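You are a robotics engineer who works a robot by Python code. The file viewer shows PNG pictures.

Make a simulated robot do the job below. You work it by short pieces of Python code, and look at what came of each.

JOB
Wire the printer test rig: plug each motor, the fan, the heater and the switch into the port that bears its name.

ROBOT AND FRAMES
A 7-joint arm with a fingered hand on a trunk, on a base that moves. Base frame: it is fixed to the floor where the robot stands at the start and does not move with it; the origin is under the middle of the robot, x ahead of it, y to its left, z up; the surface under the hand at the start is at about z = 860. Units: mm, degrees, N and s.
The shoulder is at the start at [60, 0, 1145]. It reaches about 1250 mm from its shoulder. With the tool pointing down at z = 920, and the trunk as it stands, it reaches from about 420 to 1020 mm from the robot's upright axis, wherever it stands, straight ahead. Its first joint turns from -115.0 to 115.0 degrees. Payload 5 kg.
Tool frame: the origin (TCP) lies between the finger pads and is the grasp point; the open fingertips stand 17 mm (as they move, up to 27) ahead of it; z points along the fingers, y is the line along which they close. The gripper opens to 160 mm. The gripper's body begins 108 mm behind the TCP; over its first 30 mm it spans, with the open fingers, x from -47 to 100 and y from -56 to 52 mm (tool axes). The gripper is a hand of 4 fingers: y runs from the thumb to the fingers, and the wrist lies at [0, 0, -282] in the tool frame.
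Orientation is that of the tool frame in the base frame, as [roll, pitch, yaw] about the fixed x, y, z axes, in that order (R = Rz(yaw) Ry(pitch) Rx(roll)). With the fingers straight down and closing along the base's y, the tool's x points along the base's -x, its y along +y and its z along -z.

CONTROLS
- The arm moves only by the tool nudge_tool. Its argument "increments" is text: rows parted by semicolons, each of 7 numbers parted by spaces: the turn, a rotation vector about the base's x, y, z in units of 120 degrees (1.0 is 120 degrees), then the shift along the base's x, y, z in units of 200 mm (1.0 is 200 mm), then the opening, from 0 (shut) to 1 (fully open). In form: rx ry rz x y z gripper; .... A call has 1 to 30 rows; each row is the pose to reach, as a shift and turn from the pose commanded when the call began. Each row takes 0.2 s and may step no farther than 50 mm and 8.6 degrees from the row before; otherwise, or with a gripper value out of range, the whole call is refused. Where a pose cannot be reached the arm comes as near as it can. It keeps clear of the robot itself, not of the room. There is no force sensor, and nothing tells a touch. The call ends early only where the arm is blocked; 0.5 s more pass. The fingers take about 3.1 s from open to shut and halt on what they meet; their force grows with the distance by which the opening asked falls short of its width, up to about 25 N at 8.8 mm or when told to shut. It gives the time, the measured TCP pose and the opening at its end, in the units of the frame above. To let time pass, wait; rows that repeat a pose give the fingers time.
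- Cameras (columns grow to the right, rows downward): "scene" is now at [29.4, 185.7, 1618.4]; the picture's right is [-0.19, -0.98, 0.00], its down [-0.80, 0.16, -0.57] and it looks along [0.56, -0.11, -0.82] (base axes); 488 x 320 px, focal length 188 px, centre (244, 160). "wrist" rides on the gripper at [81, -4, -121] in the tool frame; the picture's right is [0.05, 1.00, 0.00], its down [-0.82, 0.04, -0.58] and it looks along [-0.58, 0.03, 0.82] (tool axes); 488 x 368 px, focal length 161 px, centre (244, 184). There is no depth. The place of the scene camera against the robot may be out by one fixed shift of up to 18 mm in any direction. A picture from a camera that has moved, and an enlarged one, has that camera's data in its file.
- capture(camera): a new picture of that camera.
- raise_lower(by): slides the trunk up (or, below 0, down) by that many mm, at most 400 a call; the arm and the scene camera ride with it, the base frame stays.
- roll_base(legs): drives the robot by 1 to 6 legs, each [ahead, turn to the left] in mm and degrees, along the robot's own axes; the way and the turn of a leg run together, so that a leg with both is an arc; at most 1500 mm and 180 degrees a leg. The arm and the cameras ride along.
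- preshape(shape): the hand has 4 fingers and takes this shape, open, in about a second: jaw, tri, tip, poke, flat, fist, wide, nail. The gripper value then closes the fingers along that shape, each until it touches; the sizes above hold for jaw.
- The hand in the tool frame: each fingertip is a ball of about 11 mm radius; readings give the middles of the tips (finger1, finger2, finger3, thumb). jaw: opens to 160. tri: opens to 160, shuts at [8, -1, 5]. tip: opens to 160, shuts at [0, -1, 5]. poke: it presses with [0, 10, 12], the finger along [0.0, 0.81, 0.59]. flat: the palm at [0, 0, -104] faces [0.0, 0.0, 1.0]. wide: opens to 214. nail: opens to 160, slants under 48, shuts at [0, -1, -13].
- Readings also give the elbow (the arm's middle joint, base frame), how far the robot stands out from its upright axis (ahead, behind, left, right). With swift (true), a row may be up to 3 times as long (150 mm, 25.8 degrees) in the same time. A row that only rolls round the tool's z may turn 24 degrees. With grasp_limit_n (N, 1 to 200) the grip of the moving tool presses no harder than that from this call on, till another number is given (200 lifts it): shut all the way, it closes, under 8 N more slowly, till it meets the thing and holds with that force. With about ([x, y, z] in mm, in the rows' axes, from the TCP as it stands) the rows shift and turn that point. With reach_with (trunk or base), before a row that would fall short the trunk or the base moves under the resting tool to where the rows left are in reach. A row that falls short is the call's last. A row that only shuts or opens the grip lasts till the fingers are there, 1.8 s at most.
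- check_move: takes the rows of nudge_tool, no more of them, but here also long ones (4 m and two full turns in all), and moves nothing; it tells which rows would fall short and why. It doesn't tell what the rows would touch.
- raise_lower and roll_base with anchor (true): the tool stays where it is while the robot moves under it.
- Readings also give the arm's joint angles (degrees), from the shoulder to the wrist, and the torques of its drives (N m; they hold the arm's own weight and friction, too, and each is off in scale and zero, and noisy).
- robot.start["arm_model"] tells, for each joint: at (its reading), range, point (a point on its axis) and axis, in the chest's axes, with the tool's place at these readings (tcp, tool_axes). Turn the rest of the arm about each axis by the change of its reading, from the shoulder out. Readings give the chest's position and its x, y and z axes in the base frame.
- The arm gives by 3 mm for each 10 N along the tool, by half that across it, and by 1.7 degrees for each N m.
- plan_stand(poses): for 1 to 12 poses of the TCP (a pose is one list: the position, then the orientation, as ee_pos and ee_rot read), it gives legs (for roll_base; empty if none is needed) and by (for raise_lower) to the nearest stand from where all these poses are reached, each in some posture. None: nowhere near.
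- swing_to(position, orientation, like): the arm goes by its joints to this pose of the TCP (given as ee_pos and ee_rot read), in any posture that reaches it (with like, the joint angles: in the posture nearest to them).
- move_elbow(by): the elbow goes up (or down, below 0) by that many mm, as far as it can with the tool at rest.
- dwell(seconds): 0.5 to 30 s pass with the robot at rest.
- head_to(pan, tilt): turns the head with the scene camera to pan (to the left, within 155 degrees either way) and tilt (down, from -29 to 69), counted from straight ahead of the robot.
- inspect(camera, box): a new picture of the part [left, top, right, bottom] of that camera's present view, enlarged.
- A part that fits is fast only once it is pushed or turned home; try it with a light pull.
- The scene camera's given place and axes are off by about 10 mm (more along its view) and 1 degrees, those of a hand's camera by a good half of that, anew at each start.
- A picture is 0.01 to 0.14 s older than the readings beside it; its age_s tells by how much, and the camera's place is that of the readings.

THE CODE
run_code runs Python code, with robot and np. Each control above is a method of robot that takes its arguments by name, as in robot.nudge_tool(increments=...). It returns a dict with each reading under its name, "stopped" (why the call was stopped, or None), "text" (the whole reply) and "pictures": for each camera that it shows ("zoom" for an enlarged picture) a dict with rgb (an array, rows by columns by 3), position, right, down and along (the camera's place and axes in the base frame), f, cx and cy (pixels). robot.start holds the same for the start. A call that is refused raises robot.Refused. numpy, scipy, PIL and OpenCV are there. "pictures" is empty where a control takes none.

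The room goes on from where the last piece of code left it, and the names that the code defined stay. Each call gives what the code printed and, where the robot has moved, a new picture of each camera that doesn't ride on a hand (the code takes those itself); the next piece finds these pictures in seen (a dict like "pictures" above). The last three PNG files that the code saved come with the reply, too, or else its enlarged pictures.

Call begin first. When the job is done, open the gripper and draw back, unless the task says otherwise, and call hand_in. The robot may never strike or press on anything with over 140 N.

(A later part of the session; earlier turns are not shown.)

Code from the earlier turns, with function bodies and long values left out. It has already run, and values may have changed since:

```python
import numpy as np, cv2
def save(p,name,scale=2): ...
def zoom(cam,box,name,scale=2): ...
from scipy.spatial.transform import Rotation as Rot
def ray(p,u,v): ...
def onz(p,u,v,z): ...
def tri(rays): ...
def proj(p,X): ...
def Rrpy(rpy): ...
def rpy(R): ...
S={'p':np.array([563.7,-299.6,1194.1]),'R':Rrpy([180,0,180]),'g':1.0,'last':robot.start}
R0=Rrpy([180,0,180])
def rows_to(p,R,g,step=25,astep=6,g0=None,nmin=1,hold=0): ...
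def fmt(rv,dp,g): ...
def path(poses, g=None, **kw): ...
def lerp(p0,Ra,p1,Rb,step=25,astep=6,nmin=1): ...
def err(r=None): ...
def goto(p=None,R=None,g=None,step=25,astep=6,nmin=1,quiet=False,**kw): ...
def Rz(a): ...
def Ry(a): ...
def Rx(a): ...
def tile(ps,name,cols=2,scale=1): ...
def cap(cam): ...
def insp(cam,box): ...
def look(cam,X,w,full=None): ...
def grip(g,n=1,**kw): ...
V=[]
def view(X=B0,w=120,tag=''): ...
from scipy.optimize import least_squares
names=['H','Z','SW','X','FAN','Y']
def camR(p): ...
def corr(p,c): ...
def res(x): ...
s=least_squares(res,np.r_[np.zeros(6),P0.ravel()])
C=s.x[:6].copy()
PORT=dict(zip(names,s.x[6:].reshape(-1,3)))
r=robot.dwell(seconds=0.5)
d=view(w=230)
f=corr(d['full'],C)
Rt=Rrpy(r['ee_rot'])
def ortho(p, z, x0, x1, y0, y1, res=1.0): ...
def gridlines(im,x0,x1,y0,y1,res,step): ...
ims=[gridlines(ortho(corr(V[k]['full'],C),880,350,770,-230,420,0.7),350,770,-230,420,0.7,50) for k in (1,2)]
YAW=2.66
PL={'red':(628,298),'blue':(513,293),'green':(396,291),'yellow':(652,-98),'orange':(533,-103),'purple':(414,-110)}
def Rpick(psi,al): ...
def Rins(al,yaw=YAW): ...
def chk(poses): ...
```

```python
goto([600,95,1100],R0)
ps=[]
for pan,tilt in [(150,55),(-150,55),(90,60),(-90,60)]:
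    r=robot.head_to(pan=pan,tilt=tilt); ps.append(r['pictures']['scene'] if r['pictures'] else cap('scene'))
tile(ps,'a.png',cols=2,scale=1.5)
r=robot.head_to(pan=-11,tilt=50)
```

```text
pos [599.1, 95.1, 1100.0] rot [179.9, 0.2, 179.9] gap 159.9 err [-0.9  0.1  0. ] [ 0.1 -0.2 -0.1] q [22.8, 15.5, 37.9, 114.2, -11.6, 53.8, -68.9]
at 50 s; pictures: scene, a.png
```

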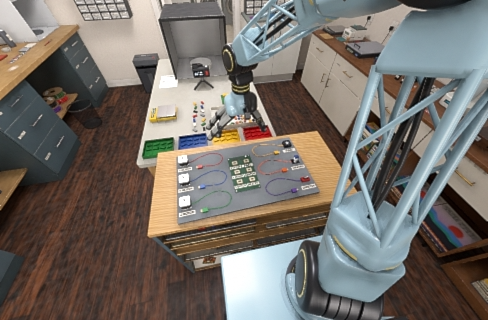

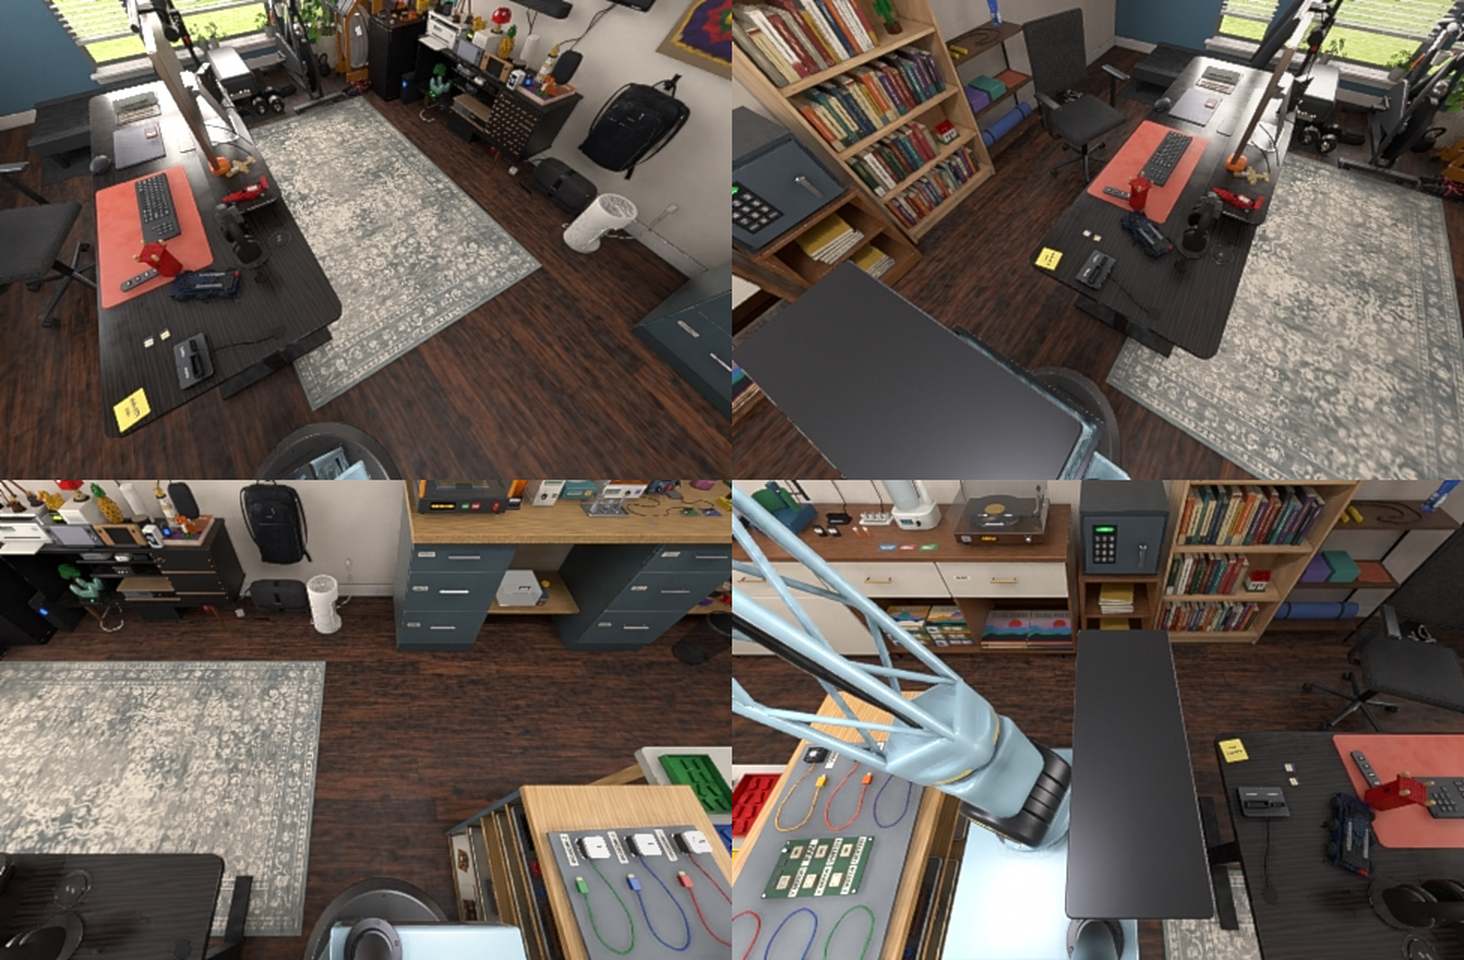

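```python
def sub(k,u,v): return ray(ps[k],u/1.5-(k%2)*488,v/1.5-(k//2)*320)
print('desk corner',tri([sub(0,338,316),sub(1,1214,357),sub(2,222,857)]))
print('desk corner2',tri([sub(0,112,436),sub(1,1033,268),sub(3,1216,736)]))
print('foot',[ (lambda o,d:o+d*(30-o[2])/d[2])(*sub(2,u,v)) for u,v in [(252,876),(246,930)]])
AM=robot.start['arm_model']
Q0=np.array(AM['at']);PT=np.array(AM['point']);AX=np.array(AM['axis']);AX/=np.linalg.norm(AX,axis=1)[:,None];RG=np.array(AM['range'])
TA=np.array(AM['tool_axes']).T
def fk(q,chest=np.array([0,0,1145.])):
    R=np.eye(3);t=np.zeros(3);pts=[]
    for i in range(7):
        pts.append(R@PT[i]+t+chest)
        Ri=Rot.from_rotvec(AX[i]*(q[i]-Q0[i]),degrees=True).as_matrix()
        t=R@(PT[i]-Ri@PT[i])+t; R=R@Ri
    return R@np.array(AM['tcp'])+t+chest,R@TA,np.array(pts)
def ik(p,R,q0,chest):
    def f(q):
        pp,RR,_=fk(q,chest); return np.r_[pp-p,Rot.from_matrix(RR@R.T).as_rotvec(degrees=True)*5,0.02*(q-q0)]
    s=least_squares(f,np.clip(q0,RG[:,0]+1,RG[:,1]-1),bounds=(RG[:,0],RG[:,1]))
    return s.x,np.linalg.norm(s.fun[:6])
q=np.array(r['joint angles']);print(fk(q)[0],r['ee_pos'])
for ch in [(0,0,1145),(0,0,1400),(-100,0,1300),(-100,0,1400),(-150,0,1300)]:
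    print(ch)
    for p,R in [([502,65,915],Rins(38)),([502,65,990],Rins(38)),([612,128,915],Rins(38)),([414,-110,890],Rpick(92,38)),([396,291,890],Rpick(-88,38)),([652,-98,890],Rpick(92,38))]:
        qq,e=ik(np.array(p),R,q,np.array(ch,float)); print('  ',p,qq.round(0),round(e,1),fk(qq,np.array(ch))[2][3].round(0))
```

```text
desk corner (array([-442.78,  337.96,  796.8 ]), [np.float64(12.485193459639028), np.float64(12.599444078492226), np.float64(10.680942680848755)])
desk corner2 (array([-443.58, -281.31,  783.58]), [np.float64(6.785617061432433), np.float64(15.337729997653804), np.float64(12.970570189531921)])
foot [array([-618.25,  315.47,   30.  ]), array([-602.65,  101.71,   30.  ])]
[ 598.77   95.12 1098.85] [598.9, 95.2, 1100.0]
(0, 0, 1145)
   [502, 65, 915] [-67.  41. -55. 147. -18. -31. -40.] 106.0 [ 227.  305. 1506.]
   [502, 65, 990] [-76.  21. -66. 147. -22. -15. -50.] 101.0 [ 145.  176. 1606.]
   [612, 128, 915] [ -8.  32.  12. 147.  21. -52. -98.] 1.9 [ 356.   53. 1545.]
   [414, -110, 890] [ 17.  31.  29. 147. -81.  53. -94.] 1.5 [ 345.  -63. 1552.]
   [396, 291, 890] [  3.  30.  24. 146. 101.  25. -84.] 0.0 [ 345.    4. 1557.]
   [652, -98, 890] [  12.   42.   23.  115.  -69.   59. -120.] 0.0 [ 417.  -55. 1492.]
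(0, 0, 1400)
   [502, 65, 915] [ -2.  78.   7. 143.   5. -94. -95.] 0.0 [ 557.   26. 1458.]
   [502, 65, 990] [-18.  69.  -2. 147.  11. -88. -80.] 28.8 [ 520.  146. 1536.]
   [612, 128, 915] [-10.  70.   8. 132.  13. -75. -93.] 0.0 [ 535.   94. 1527.]
   [414, -110, 890] [   9.   69.   17.  134. -109.   58.  -65.] 0.0 [ 537.  -64. 1538.]
   [396, 291, 890] [ 27.  84.  40. 133.  11. -21. -29.] 0.0 [ 516. -206. 1423.]
   [652, -98, 890] [   1.   67.   10.  104.  -81.   48. -102.] 0.0 [ 536.   -2. 1555.]
(-100, 0, 1300)
   [502, 65, 915] [  1.  58.  10. 143.   7. -73. -97.] 0.0 [ 405.    1. 1531.]
   [502, 65, 990] [ -1.  46.   9. 147.   8. -65. -96.] 4.7 [ 346.   14. 1620.]
   [612, 128, 915] [ -8.  55.   8. 129.  14. -57. -97.] 0.0 [ 390.   65. 1548.]
   [414, -110, 890] [  9.  54.  18. 129. -92.  52. -87.] 0.0 [ 385.  -51. 1560.]
   [396, 291, 890] [ 26.  67.  44. 129.  24.  -4. -29.] 0.0 [ 397. -177. 1469.]
   [652, -98, 890] [   4.   61.   14.   95.  -70.   55. -121.] 0.0 [ 418.  -21. 1503.]
(-100, 0, 1400)
   [502, 65, 915] [  1.  72.   8. 135.   4. -78. -97.] 0.0 [ 447.    2. 1517.]
   [502, 65, 990] [  1.  61.   9. 141.   6. -75. -97.] 0.0 [ 419.    1. 1602.]
   [612, 128, 915] [ -8.  68.   7. 122.  12. -63. -96.] 0.0 [ 434.   71. 1547.]
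   [414, -110, 890] [  6.  66.  14. 123. -98.  51. -80.] 0.0 [ 432.  -37. 1563.]
   [396, 291, 890] [ 25.  79.  40. 122.  19.  -7. -32.] 0.0 [ 422. -184. 1463.]
   [652, -98, 890] [   1.   71.   10.   89.  -72.   51. -117.] 0.0 [ 446.    0. 1522.]
(-150, 0, 1300)
   [502, 65, 915] [  1.  56.  10. 137.   6. -66. -98.] 0.0 [ 348.   -4. 1542.]
   [502, 65, 990] [  2.  45.  11. 142.   8. -59. -99.] 0.0 [ 294.   -7. 1622.]
   [612, 128, 915] [ -8.  56.   7. 123.  13. -51. -97.] 0.0 [ 342.   62. 1545.]
   [414, -110, 890] [  7.  54.  16. 123. -87.  51. -95.] 0.0 [ 338.  -43. 1557.]
   [396, 291, 890] [ 23.  65.  41. 122.  28.   3. -32.] 0.0 [ 350. -155. 1482.]
   [652, -98, 890] [   3.   64.   14.   86.  -67.   57. -127.] 0.0 [ 378.  -17. 1478.]
at 50 s; pictures: none, as the robot has not moved
```

```python
for ch in [(0,0,1480),(0,0,1560),(-50,0,1480)]:
    print(ch)
    for p,R in [([502,65,915],Rins(38)),([502,65,970],Rins(38)),([502,65,970],Rins(45)),([612,128,915],Rins(38)),([414,-110,890],Rpick(92,38)),([414,-110,960],Rpick(92,38)),([396,291,890],Rpick(-88,38)),([652,-98,890],Rpick(92,38)),([628,298,890],Rpick(-88,38))]:
        qq,e=ik(np.array(p),R,q,np.array(ch,float)); print('  ',p,qq.round(0),round(e,1),fk(qq,np.array(ch))[2][3].round(0))
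```

```text
(0, 0, 1480)
   [502, 65, 915] [ -1.  88.   7. 134.   4. -94. -96.] 0.0 [ 560.   17. 1455.]
   [502, 65, 970] [ -2.  82.   7. 141.   5. -94. -95.] 0.0 [ 559.   24. 1511.]
   [502, 65, 970] [ -3.  76.   7. 142.   6. -83. -94.] 0.0 [ 554.   29. 1557.]
   [612, 128, 915] [-10.  80.   7. 124.  12. -77. -93.] 0.0 [ 550.   93. 1522.]
   [414, -110, 890] [   7.   79.   14.  126. -113.   58.  -62.] 0.0 [ 555.  -50. 1536.]
   [414, -110, 960] [   9.   71.   17.  133. -109.   58.  -65.] 0.0 [ 541.  -62. 1607.]
   [396, 291, 890] [ 28.  93.  37. 126.   8. -20. -33.] 0.0 [ 511. -210. 1420.]
   [652, -98, 890] [ -2.  76.   7.  98. -82.  45. -99.] 0.0 [ 554.   19. 1562.]
   [628, 298, 890] [ 16.  84.  34.  98.  24.   8. -36.] 0.0 [ 547. -118. 1496.]
(0, 0, 1560)
   [502, 65, 915] [  0.  97.   7. 125.   2. -93. -98.] 0.0 [ 551.    5. 1461.]
   [502, 65, 970] [ -1.  91.   7. 131.   3. -94. -96.] 0.0 [ 558.   14. 1511.]
   [502, 65, 970] [ -2.  86.   7. 133.   5. -84. -95.] 0.0 [ 560.   24. 1553.]
   [612, 128, 915] [ -9.  90.   8. 115.  10. -78. -94.] 0.0 [ 552.   87. 1521.]
   [414, -110, 890] [   4.   88.   11.  118. -114.   55.  -60.] 0.0 [ 560.  -30. 1539.]
   [414, -110, 960] [   7.   80.   13.  125. -113.   57.  -62.] 0.0 [ 557.  -48. 1606.]
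   [396, 291, 890] [ 29. 101.  34. 117.   6. -18. -37.] 0.0 [ 495. -210. 1426.]
   [652, -98, 890] [ -4.  84.   4.  90. -81.  42. -98.] 0.0 [ 559.   39. 1565.]
   [628, 298, 890] [ 16.  93.  33.  90.  22.   9. -38.] 0.0 [ 545. -111. 1500.]
(-50, 0, 1480)
   [502, 65, 915] [  0.  84.   8. 131.   3. -87. -97.] 0.0 [ 511.    5. 1487.]
   [502, 65, 970] [ -0.  78.   8. 137.   4. -87. -97.] 0.0 [ 507.    9. 1545.]
   [502, 65, 970] [ -1.  73.   7. 137.   6. -75. -96.] 0.0 [ 499.   17. 1587.]
   [612, 128, 915] [ -9.  79.   7. 120.  11. -71. -95.] 0.0 [ 501.   80. 1536.]
   [414, -110, 890] [   5.   77.   13.  121. -107.   54.  -69.] 0.0 [ 504.  -37. 1554.]
   [414, -110, 960] [   7.   69.   15.  128. -104.   54.  -72.] 0.0 [ 487.  -49. 1624.]
   [396, 291, 890] [ 27.  90.  37. 121.  12. -14. -34.] 0.0 [ 468. -199. 1443.]
   [652, -98, 890] [  -2.   77.    7.   90.  -77.   46. -108.] 0.0 [ 506.   19. 1549.]
   [628, 298, 890] [ 13.  84.  31.  91.  25.  15. -34.] 0.0 [ 502.  -92. 1499.]
at 50 s; pictures: none, as the robot has not moved
```

```python
r=robot.raise_lower(by=375); print(r['ee_pos'],r['chest position'],r['stopped']); S['last']=r
S['p']=S['p']+[0,0,375]
robot.head_to(pan=-8,tilt=62)
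goto([560,150,1100],R0,step=40)
def settle():
    r=robot.dwell(seconds=0.5); S['last']=r; return r
grip(0.3,1)
goto([513,280,980],Rpick(YAW-90,38)); settle()
print(S['last']['text'])
f=cap('wrist'); save(f,'w.png')
z=look('wrist',[513,293,885],70,corr(f,C)); save(z,'z.png')
```

```text
[598.3, 95.2, 1472.2] [1.2, 0.6, 1517.7] None
pos [558.9, 150.1, 1093.7] rot [179.9, -0.1, 179.9] gap 159.9 err [-1.1  0.1 -6.3] [ 0.1  0.1 -0.1] q [-7.2, 48.3, 10.8, 122.4, -38.8, 12.6, -37.3]
gap 48.9 [[30.5, 124.6, -14.5], [-0.4, 34.0, 5.2], [-30.3, 123.6, -14.2], [-0.4, -36.7, 4.2]]
pos [510.7, 279.0, 979.7] rot [-179.8, -37.9, 92.5] gap 49.4 err [-2.3 -1.  -0.3] [-0.11  0.15 -0.04] q [23.6, 80.1, 36.7, 118.2, -2.6, -4.4, -12.4]
t: 65.6
ee_pos: [510.8, 278.8, 979.8]
ee_rot: [180.0, -38.0, 92.7]
finger_gap: 49.4
shape: tip
fingertips: [[30.5, 124.6, -14.5], [0.9, 35.4, 6.1], [-30.3, 123.6, -14.2], [-0.4, -36.7, 4.2]]
joint angles: [23.7, 80.2, 36.8, 118.2, -2.8, -4.4, -12.5]
joint torques: [1.7, -38.35, 15.79, -0.54, -0.11, 0.46, -0.11]
elbow: [523.7, -175.4, 1564.9]
trunk travel left (down, up): [-875.0, 115.0]
robot x, y, heading: [2.4, 0.0, -0.0]
stands out: [653.0, 310.0, 350.0, 350.0]
chest position: [1.1, 0.5, 1517.8]
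chest axes: [[1.0, 0.0, -0.0001], [0.0, 1.0, 0.0], [0.0001, 0.0, 1.0]]
head pan, tilt: [-8.0, 61.9]
at 66 s; pictures: scene, w.png, z.png
```

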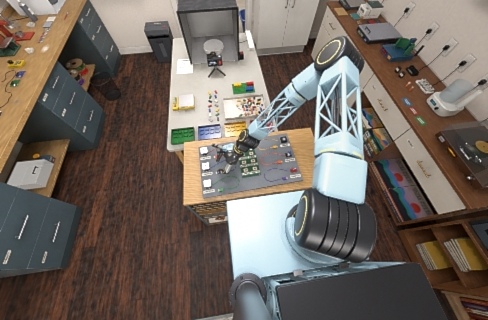

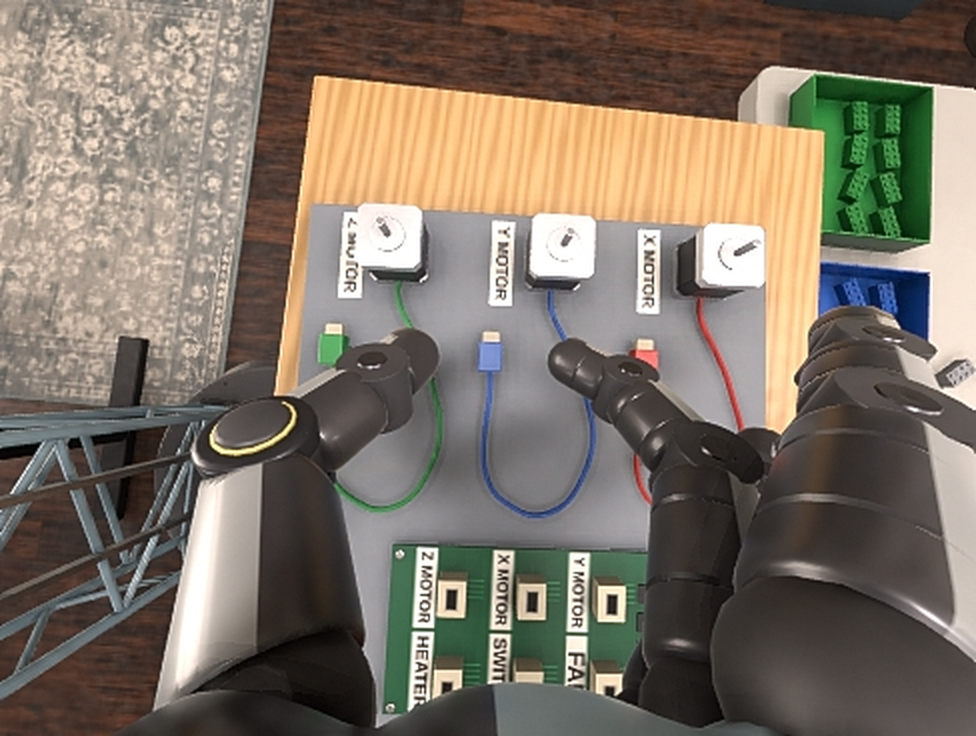

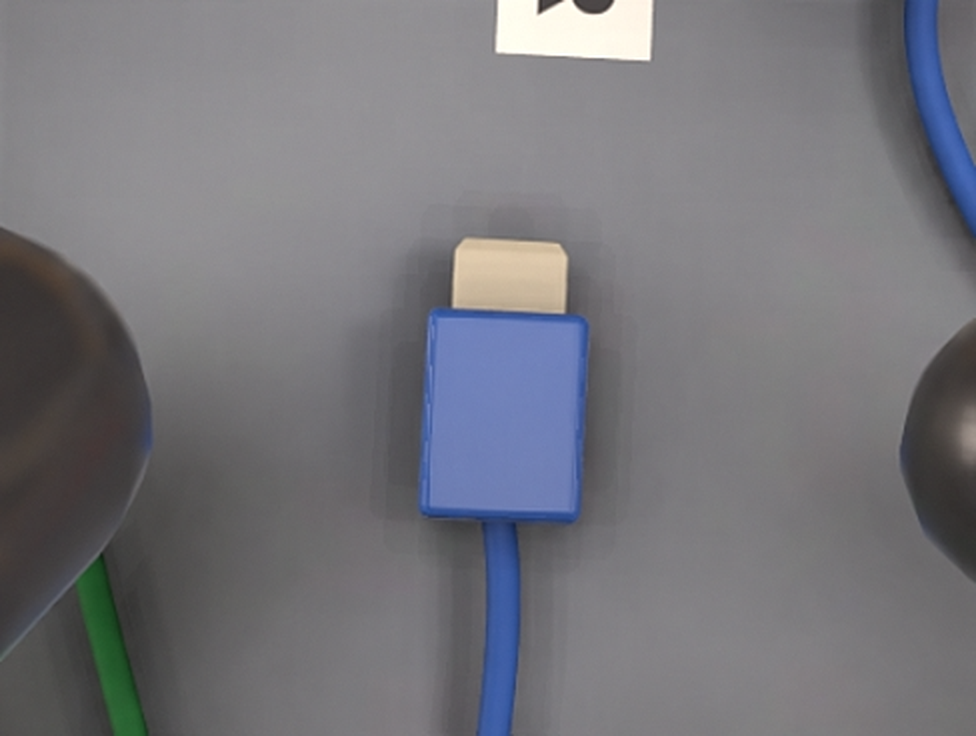

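```python
PV={n:[] for n in PL}
def pview(ns,w=70):
    settle(); f=cap('wrist'); fc=corr(f,C); out=[]
    for n in ns:
        X=np.array([*PL[n],884.]); uv=proj(fc,X)
        if (X-fc['position'])@fc['along']>30 and 20<uv[0]<468 and 20<uv[1]<348:
            p=look('wrist',X,w,fc); PV[n].append(p); out.append(p)
    d=view(w=230,tag='pv')
    return out
o=pview(['blue','green','red'])
goto([470,260,980],Rpick(YAW-90,20)); o+=pview(['blue','green'])
goto([560,230,1000],Rpick(YAW-40,0)); o+=pview(['blue','red','green'])
goto([530,200,1000],Rins(60)); o+=pview(['blue','red','green'])
goto([530,230,980],Rins(45)); o+=pview(['blue','red','green'])
tile(o,'a.png',cols=4,scale=0.8)
tile([v['full'] for v in V[-4:]],'b.png',cols=2)
```

```text
pos [469.0, 259.8, 977.9] rot [179.7, -20.1, 92.4] gap 49.4 err [-1.  -0.2 -2.1] [ 0.11 -0.28 -0.36] q [2.7, 67.9, 24.2, 125.0, 10.1, -13.0, -5.7]
pos [560.7, 230.3, 999.1] rot [-180.0, -0.1, 142.8] gap 49.4 err [ 0.7  0.3 -0.9] [0.06 0.08 0.14] q [-23.9, 59.6, 0.9, 113.5, -5.6, 7.0, -22.9]
pos [527.8, 199.2, 997.1] rot [179.9, 29.9, -177.4] gap 49.4 err [-2.2 -0.8 -2.9] [ 0.08  0.1  -0.01] q [-58.8, 70.2, -25.8, 132.2, -2.0, -40.3, -36.9]
pos [528.5, 229.9, 979.7] rot [-180.0, 44.8, -177.6] gap 49.4 err [-1.5 -0.1 -0.3] [-0.01  0.2  -0.26] q [-71.5, 80.6, -25.9, 130.0, 20.6, -49.8, -37.4]
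at 75 s; pictures: scene, a.png, b.png
```

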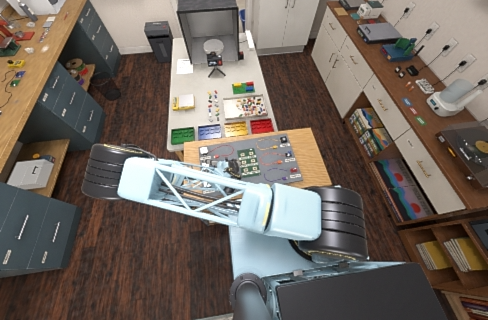

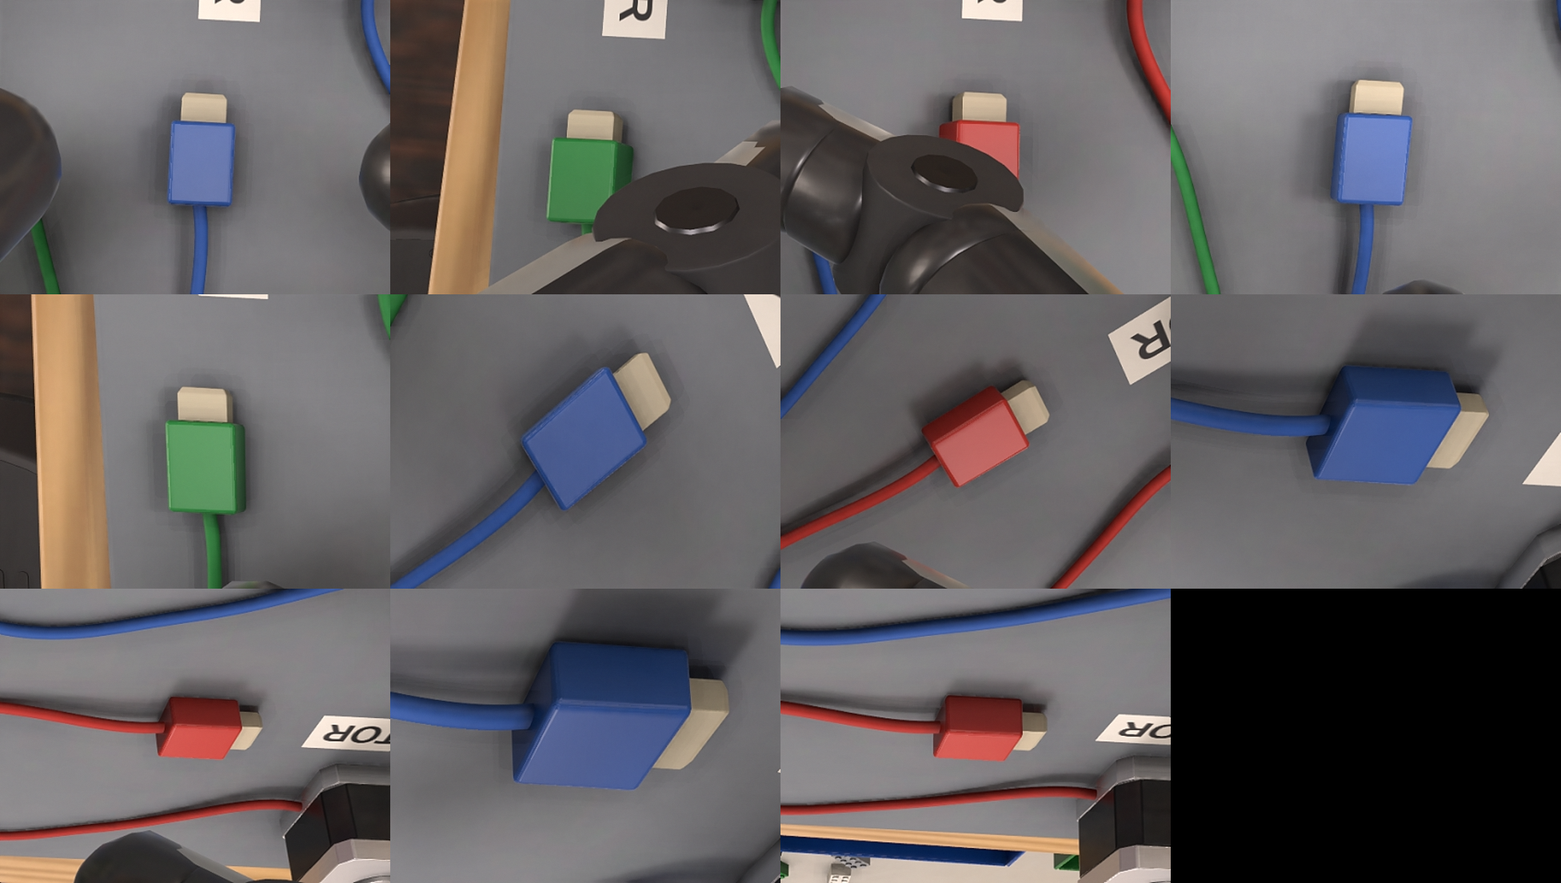

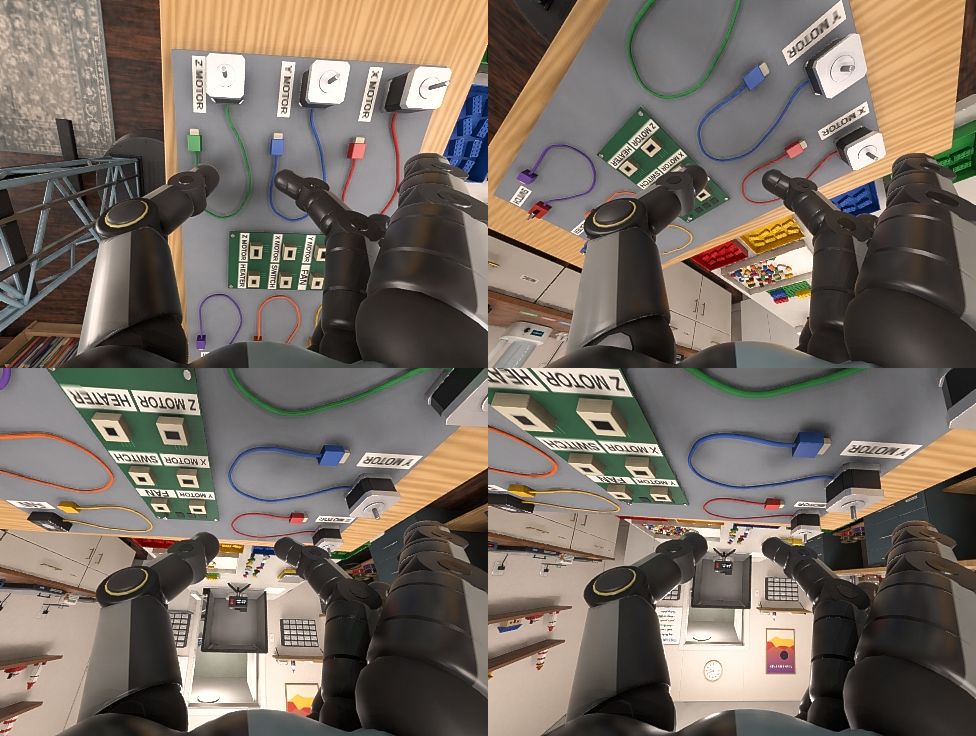

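```python
from scipy.spatial import ConvexHull
from scipy.ndimage import map_coordinates, gaussian_filter, gaussian_filter1d
COL={'blue':(40,70,160),'red':(190,50,50),'green':(45,130,55),'yellow':(220,170,30),'orange':(230,105,40),'purple':(100,55,150)}
def cmap(p,n):
    im=p['rgb'].astype(float); c=np.array(COL[n],float); d=c/c.sum()-1/3; d/=d@d
    m=(im-im.mean(2,keepdims=True))@d/(im.sum(2)+40)
    return m
SG=np.array([[a,b,c] for a in (-1,1) for b in (-1,1) for c in (-1,1)],float)
RR=0.8
def sil_samples(p,X,R,dims,ds=1.0):
    # returns local 3D points on inner box silhouette edges, and edge direction (local)
    h=np.array(dims)/2-RR; Pl=SG*h; uv=proj(p,X+Pl@R.T)
    hv=ConvexHull(uv).vertices; A=[];N=[]
    for i,j in zip(hv,np.roll(hv,-1)):
        e=uv[j]-uv[i]; l=np.linalg.norm(e)
        if l<8: continue
        nrm=np.array([e[1],-e[0]])/l
        k=max(2,int(l/4))
        for s_ in (np.arange(k)+0.5)/k:
            A.append(SG[i]*(1-s_)+SG[j]*s_); N.append(nrm)
    return np.array(A),np.array(N)
def sil_pos(p,X,R,dims,A,N):
    Pw=X+(A*(np.array(dims)/2-RR))@R.T
    z=(Pw-p['position'])@p['along']
    uv=proj(p,Pw); x=(uv-[p['cx'],p['cy']])/p['f']
    k=np.sqrt(1+((x*N).sum(1))**2)
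    return uv+N*(RR*p['f']/z*k)[:,None]
def find_edges(m,uv,N,rng,thr=0.04):
    ts=np.arange(-rng-4,rng+4.01,0.5)
    P=uv[:,None,:]+N[:,None,:]*ts[None,:,None]-0.5
    pr=map_coordinates(m,[P[...,1],P[...,0]],order=1,mode='nearest')
    g=-gaussian_filter1d(pr,2.0,axis=1,order=1)*2
    g2=g[:,8:-8]; i=g2.argmax(1)+8; ii=np.arange(len(uv))
    y0,y1,y2=g[ii,i-1],g[ii,i],g[ii,i+1]; dd=np.clip(0.5*(y0-y2)/(y0-2*y1+y2-1e-9),-1,1)
    t=ts[i]+dd*0.5
    inside=pr[ii,i-7]; outside=pr[ii,i+7]
    ok=(y1>thr)&(inside>0.3)&(outside<0.5*inside)&(uv[:,0]>3)&(uv[:,1]>3)&(uv[:,0]<m.shape[1]-3)&(uv[:,1]<m.shape[0]-3)
    return uv+N*t[:,None],ok
def fitplug(ps,n,X,R,dims,free,rngs=(25,15,8,4,3),prior=None,shift=False):
    # free: indices in [t,w,n, rt,rw,rn, L,W,H] (plug frame increments)
    ms=[cmap(p,n) for p in ps]; X=np.array(X,float);dims=np.array(dims,float); sh=np.zeros((len(ps),2))
    for rng in rngs:
        D=[]
        for p,m,s_ in zip(ps,ms,sh):
            A,N=sil_samples(p,X,R,dims); uv=sil_pos(p,X,R,dims,A,N)+s_; E,ok=find_edges(m,uv,N,rng); D.append((A[ok],N[ok],E[ok]))
        def un(x):
            v=np.zeros(9);v[free]=x[:len(free)]
            return X+R@v[:3],R@Rot.from_rotvec(v[3:6],degrees=True).as_matrix(),dims+v[6:],(x[len(free):].reshape(-1,2) if shift else sh)
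        def f(x):
            X2,R2,d2,s2=un(x)
            o=[((sil_pos(p,X2,R2,d2,A,N)+s_-E)*N).sum(1) for p,(A,N,E),s_ in zip(ps,D,s2)]
            if shift: o.append(s2.ravel()*0.15)
            if prior is not None: o.append(prior(X2,R2))
            return np.concatenate(o)
        s=least_squares(f,np.r_[np.zeros(len(free)),sh.ravel() if shift else []],loss='soft_l1' if rng>8 else 'cauchy',f_scale=max(0.5,rng/8))
        X,R,dims,sh=un(s.x)
    return dict(X=X,R=R,dims=dims,sh=sh,rms=np.median(np.abs(s.fun))*1.48,n=len(s.fun),D=D)
def drawbox(im,p,X,R,dims,col=(255,255,0),sh=(0,0),sc=1):
    uv=(proj(p,X+(SG*np.array(dims)/2)@R.T)+sh)*sc-0.5
    for i in range(8):
        for j in range(i):
            if np.abs(SG[i]-SG[j]).sum()==2: cv2.line(im,tuple((uv[i]*16).astype(int)),tuple((uv[j]*16).astype(int)),col,1,cv2.LINE_AA,4)
ps=[corr(p,C) for p in PV['blue']]
F=fitplug(ps,'blue',[513,293,884],Rz(YAW+90),[22,17,13],[0,1,2,5,6,7,8],shift=True,rngs=(40,25,15,8,4,3))
print(F['X'],rpy(F['R']),F['dims'],F['sh'],F['rms'],F['n'])
ims=[]
for p,s_ in zip(ps,F['sh']):
    im=p['rgb'].copy(); drawbox(im,p,F['X'],F['R'],F['dims'],sh=s_); ims.append(im)
tile(ims,'a.png',cols=3)
```

```text
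[510.8  293.61 884.17] [ 0.    0.   92.61] [21.62 16.96 11.61] [[15.41 29.04]
 [13.84 19.84]
 [ 2.39 14.03]
 [ 4.25 -4.54]
 [-0.89 -8.13]] 0.34418990684766865 544
at 75 s; pictures: a.png
```

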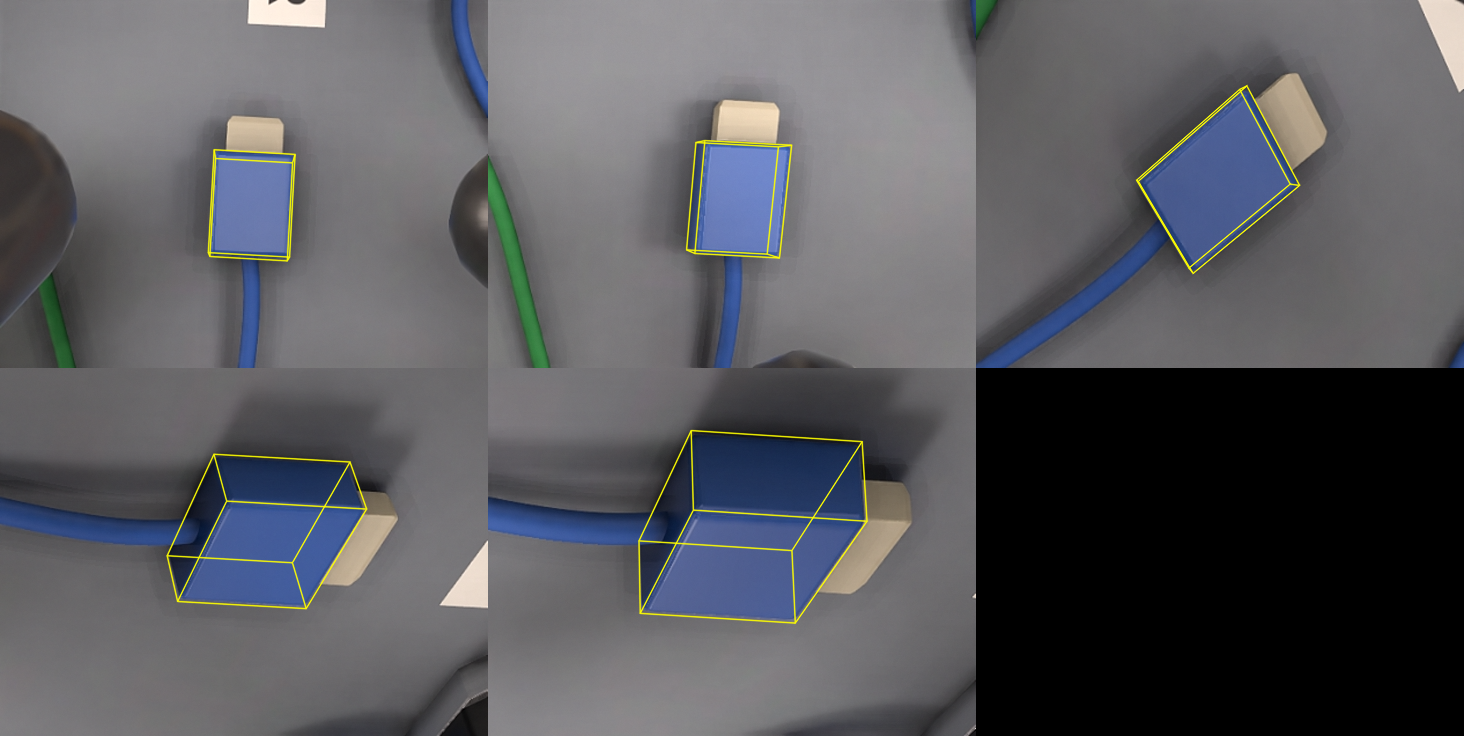

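```python
def orthoB(p,O,Rb,z,x0,x1,y0,y1,res):
    xs=np.arange(x1,x0,-res); ys=np.arange(y1,y0,-res)
    G=np.stack(np.broadcast_arrays(xs[:,None],ys[None,:],z),-1).astype(float)@Rb.T+O
    uv=proj(p,G).astype(np.float32)
    return cv2.remap(p['rgb'],uv[...,0]-0.5,uv[...,1]-0.5,cv2.INTER_CUBIC)
OB=np.mean(list(PORT.values()),0); RB=Rz(YAW); print(OB)
ims=[gridlines(orthoB(corr(V[k]['z'],C),OB,RB,-13,-115,115,-70,70,0.3),-115,115,-70,70,0.3,10) for k in (3,1,2)]
tile(ims,'a.png',cols=3)
tile([v['z'] for v in V[6:]],'b.png',cols=3)
```

```text
[557.4   96.87 896.5 ]
at 75 s; pictures: a.png, b.png
```

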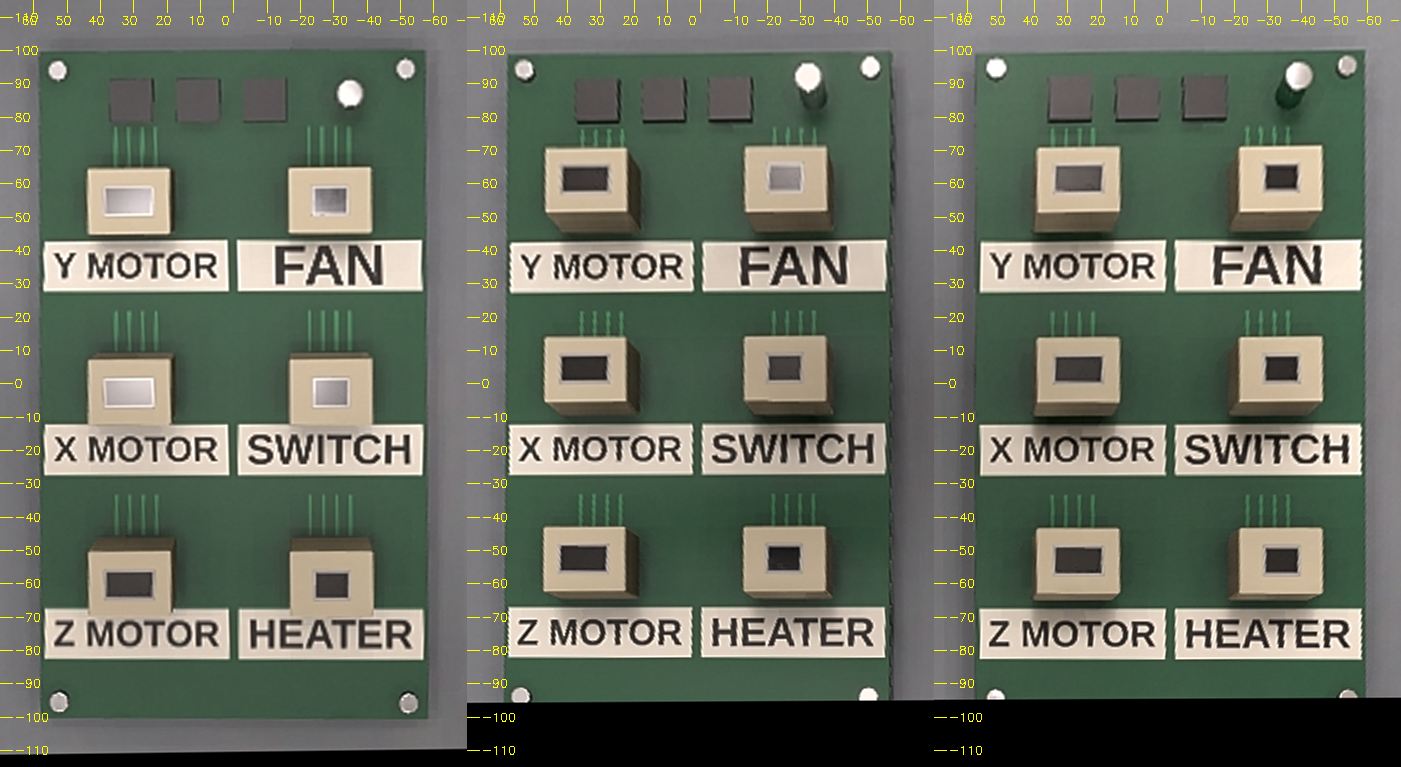

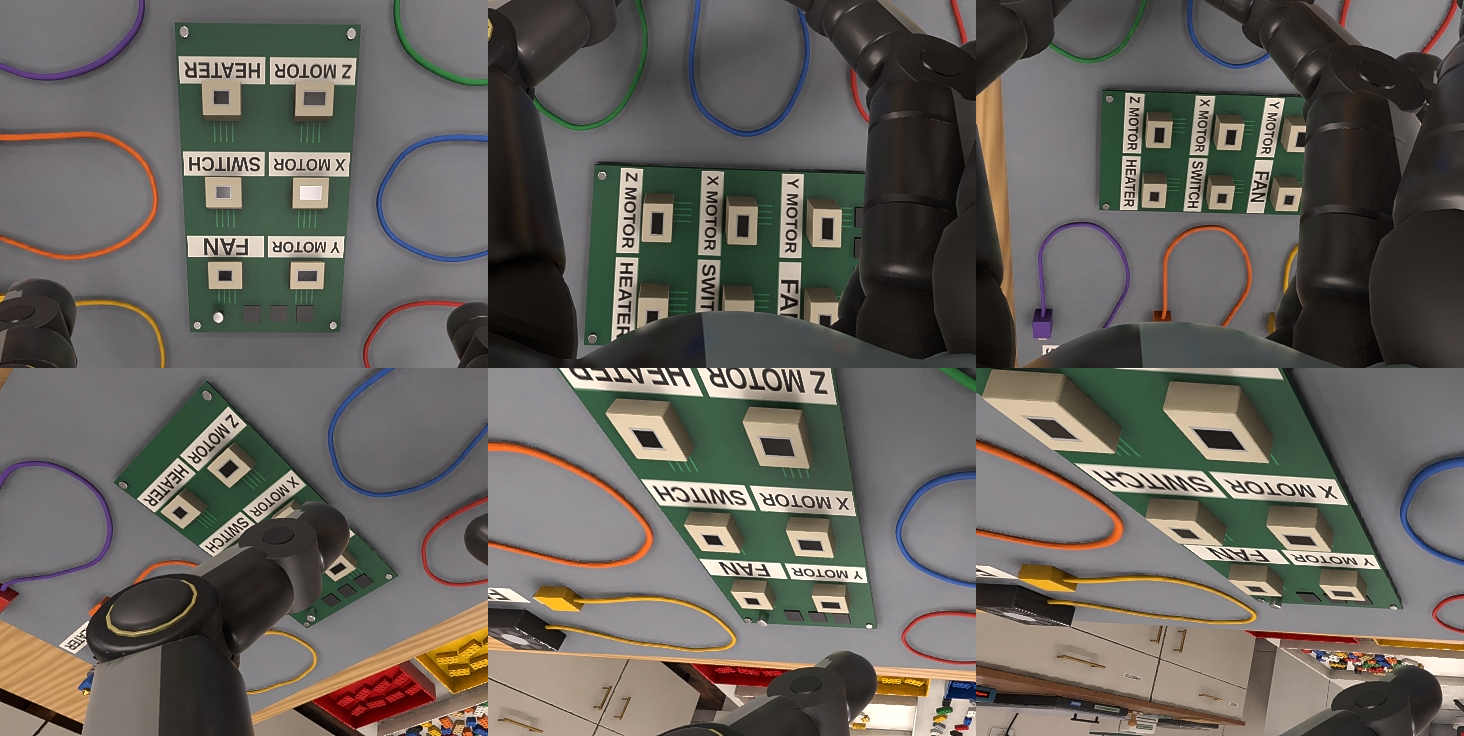

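```python
BM=dict(px=55.,py=29.,l0=-27.5,l1=-12.5,lw=27.5,h=13.,hx=4.5,hyM=7.3,hyS=5.3)
IJ={'H':(-1,-1),'Z':(-1,1),'SW':(0,-1),'X':(0,1),'FAN':(1,-1),'Y':(1,1)}
# samples: (kind,i,j,a,b, na,nb) a,b in [-1,1]
def bsamples():
    L=[]
    for n,(i,j) in IJ.items():
        for kind,(ka,kb) in ((0,(5,18)),(1,(4,6))):
            for s_ in np.linspace(-0.85,0.85,kb):
                L+=[(kind,i,j,1,s_,1,0),(kind,i,j,-1,s_,-1,0)]
            for s_ in np.linspace(-0.7,0.7,ka):
                L+=[(kind,i,j,s_,1,0,1),(kind,i,j,s_,-1,0,-1)]
    return np.array(L,float)
BS=bsamples()
def bpts(bm,B):
    k,i,j,a,b=B[:,:5].T
    x=i*bm['px']+np.where(k==0,(bm['l0']+bm['l1'])/2+a*(bm['l1']-bm['l0'])/2,a*bm['hx'])
    y=j*bm['py']+b*np.where(k==0,bm['lw'],np.where(j>0,bm['hyM'],bm['hyS']))
    z=np.where(k==0,-bm['h'],0.)
    return np.stack([x,y,z],1)
def bedges(p,O,Rb,bm,rng,useholes=True):
    P=bpts(bm,BS); Nn=np.c_[BS[:,5:7],np.zeros(len(BS))]; Tn=np.c_[-BS[:,6],BS[:,5],np.zeros(len(BS))]
    W=lambda Q:proj(p,Q@Rb.T+O)
    front=((P@Rb.T+O-p['position'])@p['along'])>20
    uv=W(P); tg=W(P+0.1*Tn)-uv; N=np.c_[tg[:,1],-tg[:,0]]; N/=np.linalg.norm(N,axis=1)[:,None]
    N*=np.sign(((W(P+0.1*Nn)-uv)*N).sum(1))[:,None]
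    im=p['rgb'].astype(float); H,Wd=im.shape[:2]
    ts=np.arange(-rng-4,rng+4.01,0.5); Q=uv[:,None,:]+N[:,None,:]*ts[None,:,None]-0.5
    ch=[map_coordinates(im[...,c_],[Q[...,1],Q[...,0]],order=1,mode='nearest') for c_ in range(3)]
    lab=BS[:,0]==0
    pr=np.where(lab[:,None],ch[0],-(ch[0]-ch[2])*3)
    g=-gaussian_filter1d(pr,1.6,axis=1,order=1)*2
    ii=np.arange(len(uv))
    R_,G_,B_=ch
    sh_=lambda A,k:np.roll(A,-k,1)
    good_l=(sh_(G_,6)>1.25*sh_(R_,6))&(sh_(R_,-4)>140)&(sh_(B_,-4)>0.78*sh_(R_,-4))
    good_h=(sh_(R_,5)-sh_(B_,5)>25)&(sh_(R_,5)>120)&(sh_(R_,5)>sh_(G_,5))&(np.abs(sh_(R_,-6)-sh_(B_,-6))<25)&(np.abs(sh_(R_,-6)-sh_(G_,-6))<25)
    gg=np.where(np.where(lab[:,None],good_l,good_h),g,0)
    i=gg[:,8:-8].argmax(1)+8
    y0,y1,y2=g[ii,i-1],g[ii,i],g[ii,i+1]; dd=np.clip(0.5*(y0-y2)/(y0-2*y1+y2-1e-9),-1,1)
    ok=front&(gg[ii,i]>15)&(y1>=y0)&(y1>=y2)&(uv[:,0]>4)&(uv[:,1]>4)&(uv[:,0]<Wd-4)&(uv[:,1]<H-4)
    if not useholes: ok&=lab
    return BS[ok],N[ok],(uv+N*(ts[i]+dd*0.5)[:,None])[ok]
def fitboard(ps,O,Rb,bm=None,rngs=(10,6,3,2,2),prior=None):
    # several pictures from one robot pose; returns the board pose in the pictures' (nominal) frame
    bm=bm or BM
    for rng in rngs:
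        D=[bedges(p,O,Rb,bm,rng*max(1,p['f']/500)) for p in ps]
        def un(x): return O+x[:3],Rot.from_rotvec(x[3:],degrees=True).as_matrix()@Rb
        def f(x):
            O2,R2=un(x)
            o=[((proj(p,bpts(bm,B)@R2.T+O2)-E)*N).sum(1) for p,(B,N,E) in zip(ps,D)]
            if prior is not None: o.append(prior(O2,R2))
            return np.concatenate(o)
        s=least_squares(f,np.zeros(6),loss='cauchy',f_scale=max(0.4,rng/4)); O,Rb=un(s.x)
    return dict(O=O,R=Rb,rms=np.median(np.abs(s.fun))*1.48,n=len(s.fun),D=D)
def drawboard(p,O,Rb,D=None):
    im=p['rgb'].copy()
    P=bpts(BM,BS)@Rb.T+O; P=P[(P-p['position'])@p['along']>20]
    for u,v in proj(p,P): cv2.circle(im,(int((u-.5)*16),int((v-.5)*16)),14,(255,0,0),-1,cv2.LINE_AA,4)
    return im
ims=[]
for v in V:
    p=corr(v['z'],C); Fb=fitboard([p],OB,RB,rngs=(14,10,6,3,2,2)); v['fb']=Fb; v['pc']=p
    print(Fb['O'],rpy(Fb['R']),round(Fb['rms'],2),Fb['n']); ims.append(drawboard(p,Fb['O'],Fb['R']))
tile(ims,'a.png',cols=4,scale=0.9)
```

```text
[559.16  97.6  897.76] [-0.9  -0.42  2.56] 0.18 312
[557.86  98.31 895.36] [-0.92 -0.16  2.45] 0.29 309
[557.26  96.56 896.98] [-0.82 -0.31  2.64] 0.27 334
[557.71  97.26 897.09] [-0.78  0.16  2.89] 0.14 286
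[557.29  97.44 897.83] [-0.77 -1.13  2.59] 0.19 310
[558.11  96.34 896.52] [-0.21  0.21  2.44] 0.19 309
[559.09  99.43 898.15] [-0.61  0.07  2.81] 0.13 289
[561.77  94.13 894.91] [-0.16  0.45  3.15] 0.26 259
[560.49  96.33 894.62] [0.52 0.53 2.9 ] 0.21 270
[558.42  98.66 898.32] [-0.47  0.78  2.64] 0.11 160
[554.36  99.57 898.09] [-0.69  0.1   2.09] 0.32 279
[554.5   98.64 897.89] [-0.59  0.17  2.13] 0.39 220
at 75 s; pictures: a.png
```

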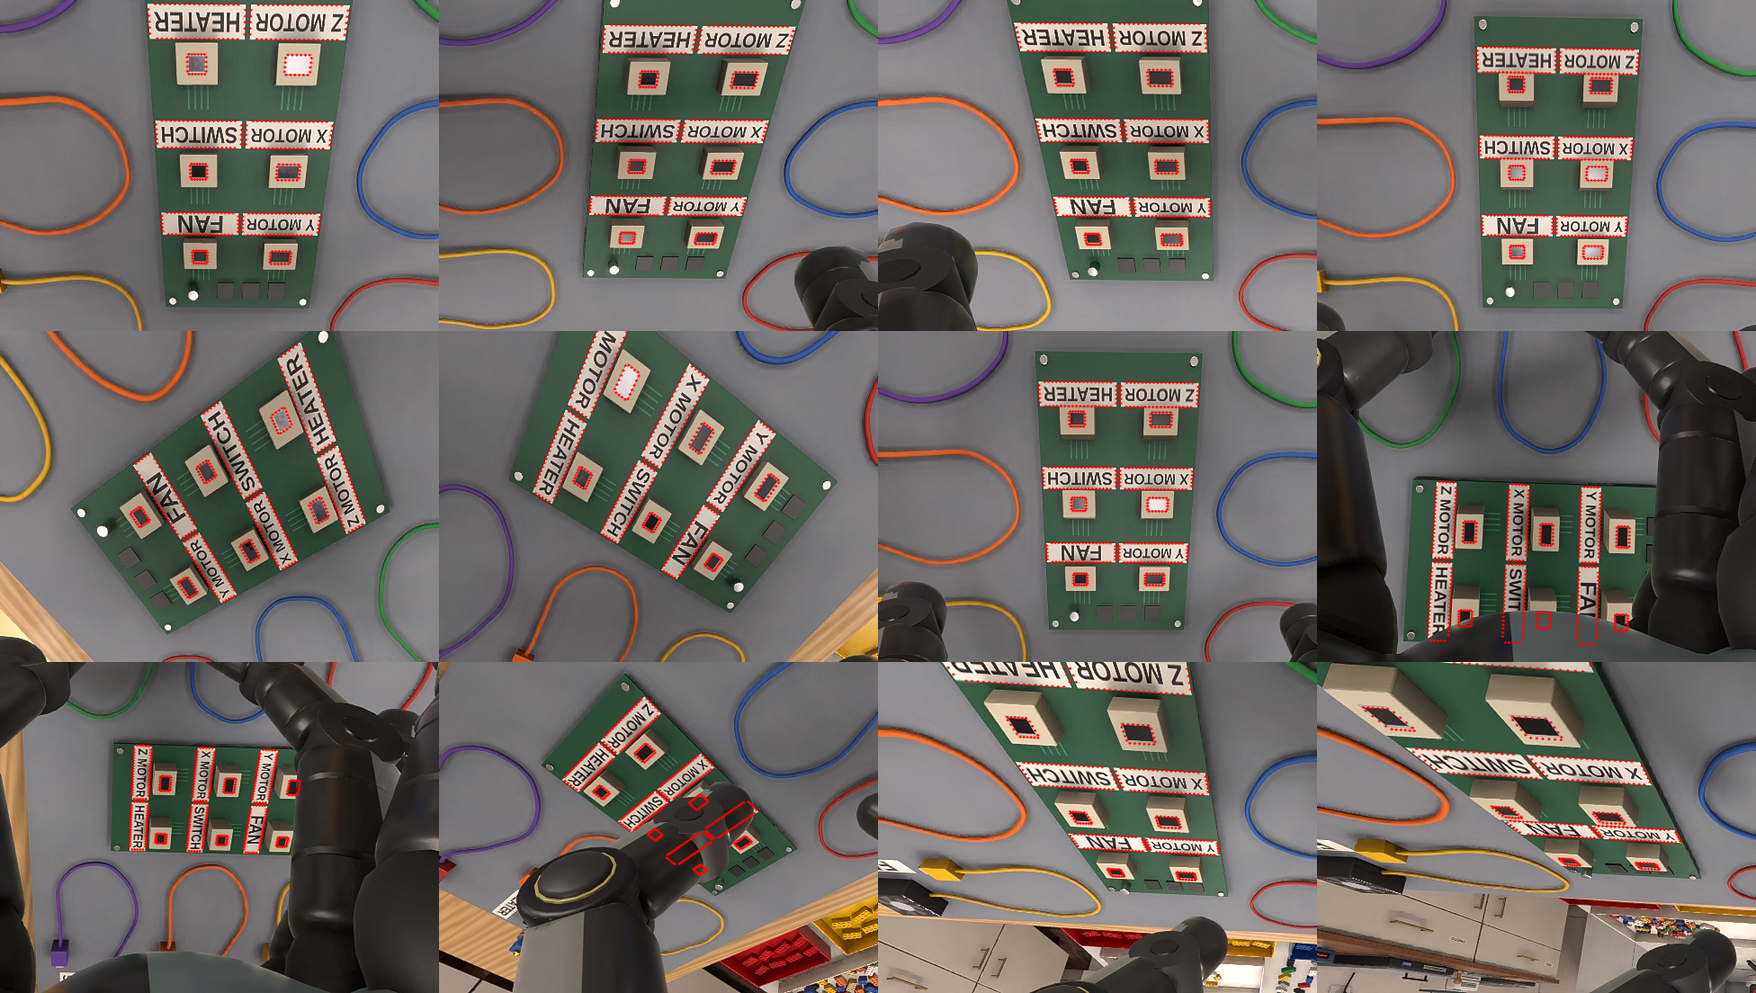

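```python
keys=['py','l0','l1','lw','h','hx','hyM','hyS']
for it in range(2):
    def un(x):
        bm=dict(BM); 
        for k,d_ in zip(keys,x): bm[k]+=d_
        return bm,x[8],x[9:].reshape(-1,6)
    def f(x):
        bm,df,T=un(x); o=[]
        for v,t in zip(V,T):
            B,N,E=v['fb']['D'][0]; p=dict(v['pc']); p['f']=p['f']*(1+df)
            R2=Rot.from_rotvec(t[3:],degrees=True).as_matrix()@v['fb']['R']
            o.append(((proj(p,bpts(bm,B)@R2.T+v['fb']['O']+t[:3])-E)*N).sum(1))
        o.append([df*(0 if it==0 else 1e5)])
        return np.concatenate(o)
    s=least_squares(f,np.zeros(9+6*len(V)),loss='cauchy',f_scale=0.4,x_scale='jac')
    bm,df,T=un(s.x); print({k:round(x,2) for k,x in bm.items()},df,np.median(np.abs(s.fun))*1.48)
    BM=bm
    for v in V: v['fb']=fitboard([v['pc']],v['fb']['O'],v['fb']['R'],rngs=(3,2,2))
def handeye(Vs,verbose=True,scale=True):
    # board pose in the true camera frame
    obs=[]
    for v in Vs:
        Rc=camR(v['pc']); obs.append((Rc.T@(v['fb']['O']-v['pc']['position']),Rc.T@v['fb']['R']))
    def f(x,show=False):
        o=[]
        for v,(t,Rb) in zip(Vs,obs):
            p=corr(v['z'],x[:6]); Rc=camR(p)
            e=np.r_[p['position']+Rc@t*(1+x[12])-x[6:9],Rot.from_matrix(Rc@Rb@Rot.from_euler('xyz',x[9:12],degrees=True).as_matrix().T).as_rotvec(degrees=True)]
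            if show: print(e)
            o.append(e*[1,1,1,4,4,4])
        o.append([x[12]*(10 if scale else 1e4)])
        return np.concatenate(o)
    s=least_squares(f,np.r_[C,OB,0,0,YAW,0]); 
    if verbose: f(s.x,True); print('C',s.x[:6],'O',s.x[6:9],'rpy',s.x[9:12],'scale',s.x[12]*100)
    return s.x
x=handeye(V)
```

```text
{'px': 55.0, 'py': np.float64(29.01), 'l0': np.float64(-27.16), 'l1': np.float64(-12.03), 'lw': np.float64(27.61), 'h': np.float64(12.26), 'hx': np.float64(4.28), 'hyM': np.float64(7.28), 'hyS': np.float64(5.27)} 0.00047796147245020315 0.0960257514535898
{'px': 55.0, 'py': np.float64(29.02), 'l0': np.float64(-27.16), 'l1': np.float64(-12.02), 'lw': np.float64(27.62), 'h': np.float64(12.27), 'hx': np.float64(4.28), 'hyM': np.float64(7.28), 'hyS': np.float64(5.28)} 6.4007805458557756e-09 0.08775244430569731
[ 1.87 -0.01  0.14 -0.09 -0.14  0.01]
[ 0.17  0.53  0.27 -0.05  0.06 -0.02]
[-0.38 -0.82 -0.59 -0.    0.05  0.  ]
[-1.14 -0.62 -0.1   0.03 -0.08  0.03]
[ 0.62 -0.11 -0.09 -0.08  0.    0.05]
[ 0.02 -1.08 -0.71 -0.08 -0.05 -0.13]
[-0.06  0.84  0.82  0.2  -0.09 -0.05]
[ 0.18 -0.57  0.25  0.04 -0.09  0.01]
[-0.03  0.46 -0.1   0.05 -0.02 -0.01]
[-0.42  0.55  0.01  0.01  0.04  0.1 ]
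[-1.13  1.02  0.01  0.03  0.13 -0.09]
[ 0.3  -0.18  0.08 -0.06  0.18  0.1 ]
C [-2.46 -2.26  4.97  0.26 -0.31 -0.18] O [557.14  97.09 892.96] rpy [ 0.01 -0.07  2.57] scale -0.11748960988856232
at 75 s; pictures: none, as the robot has not moved
```

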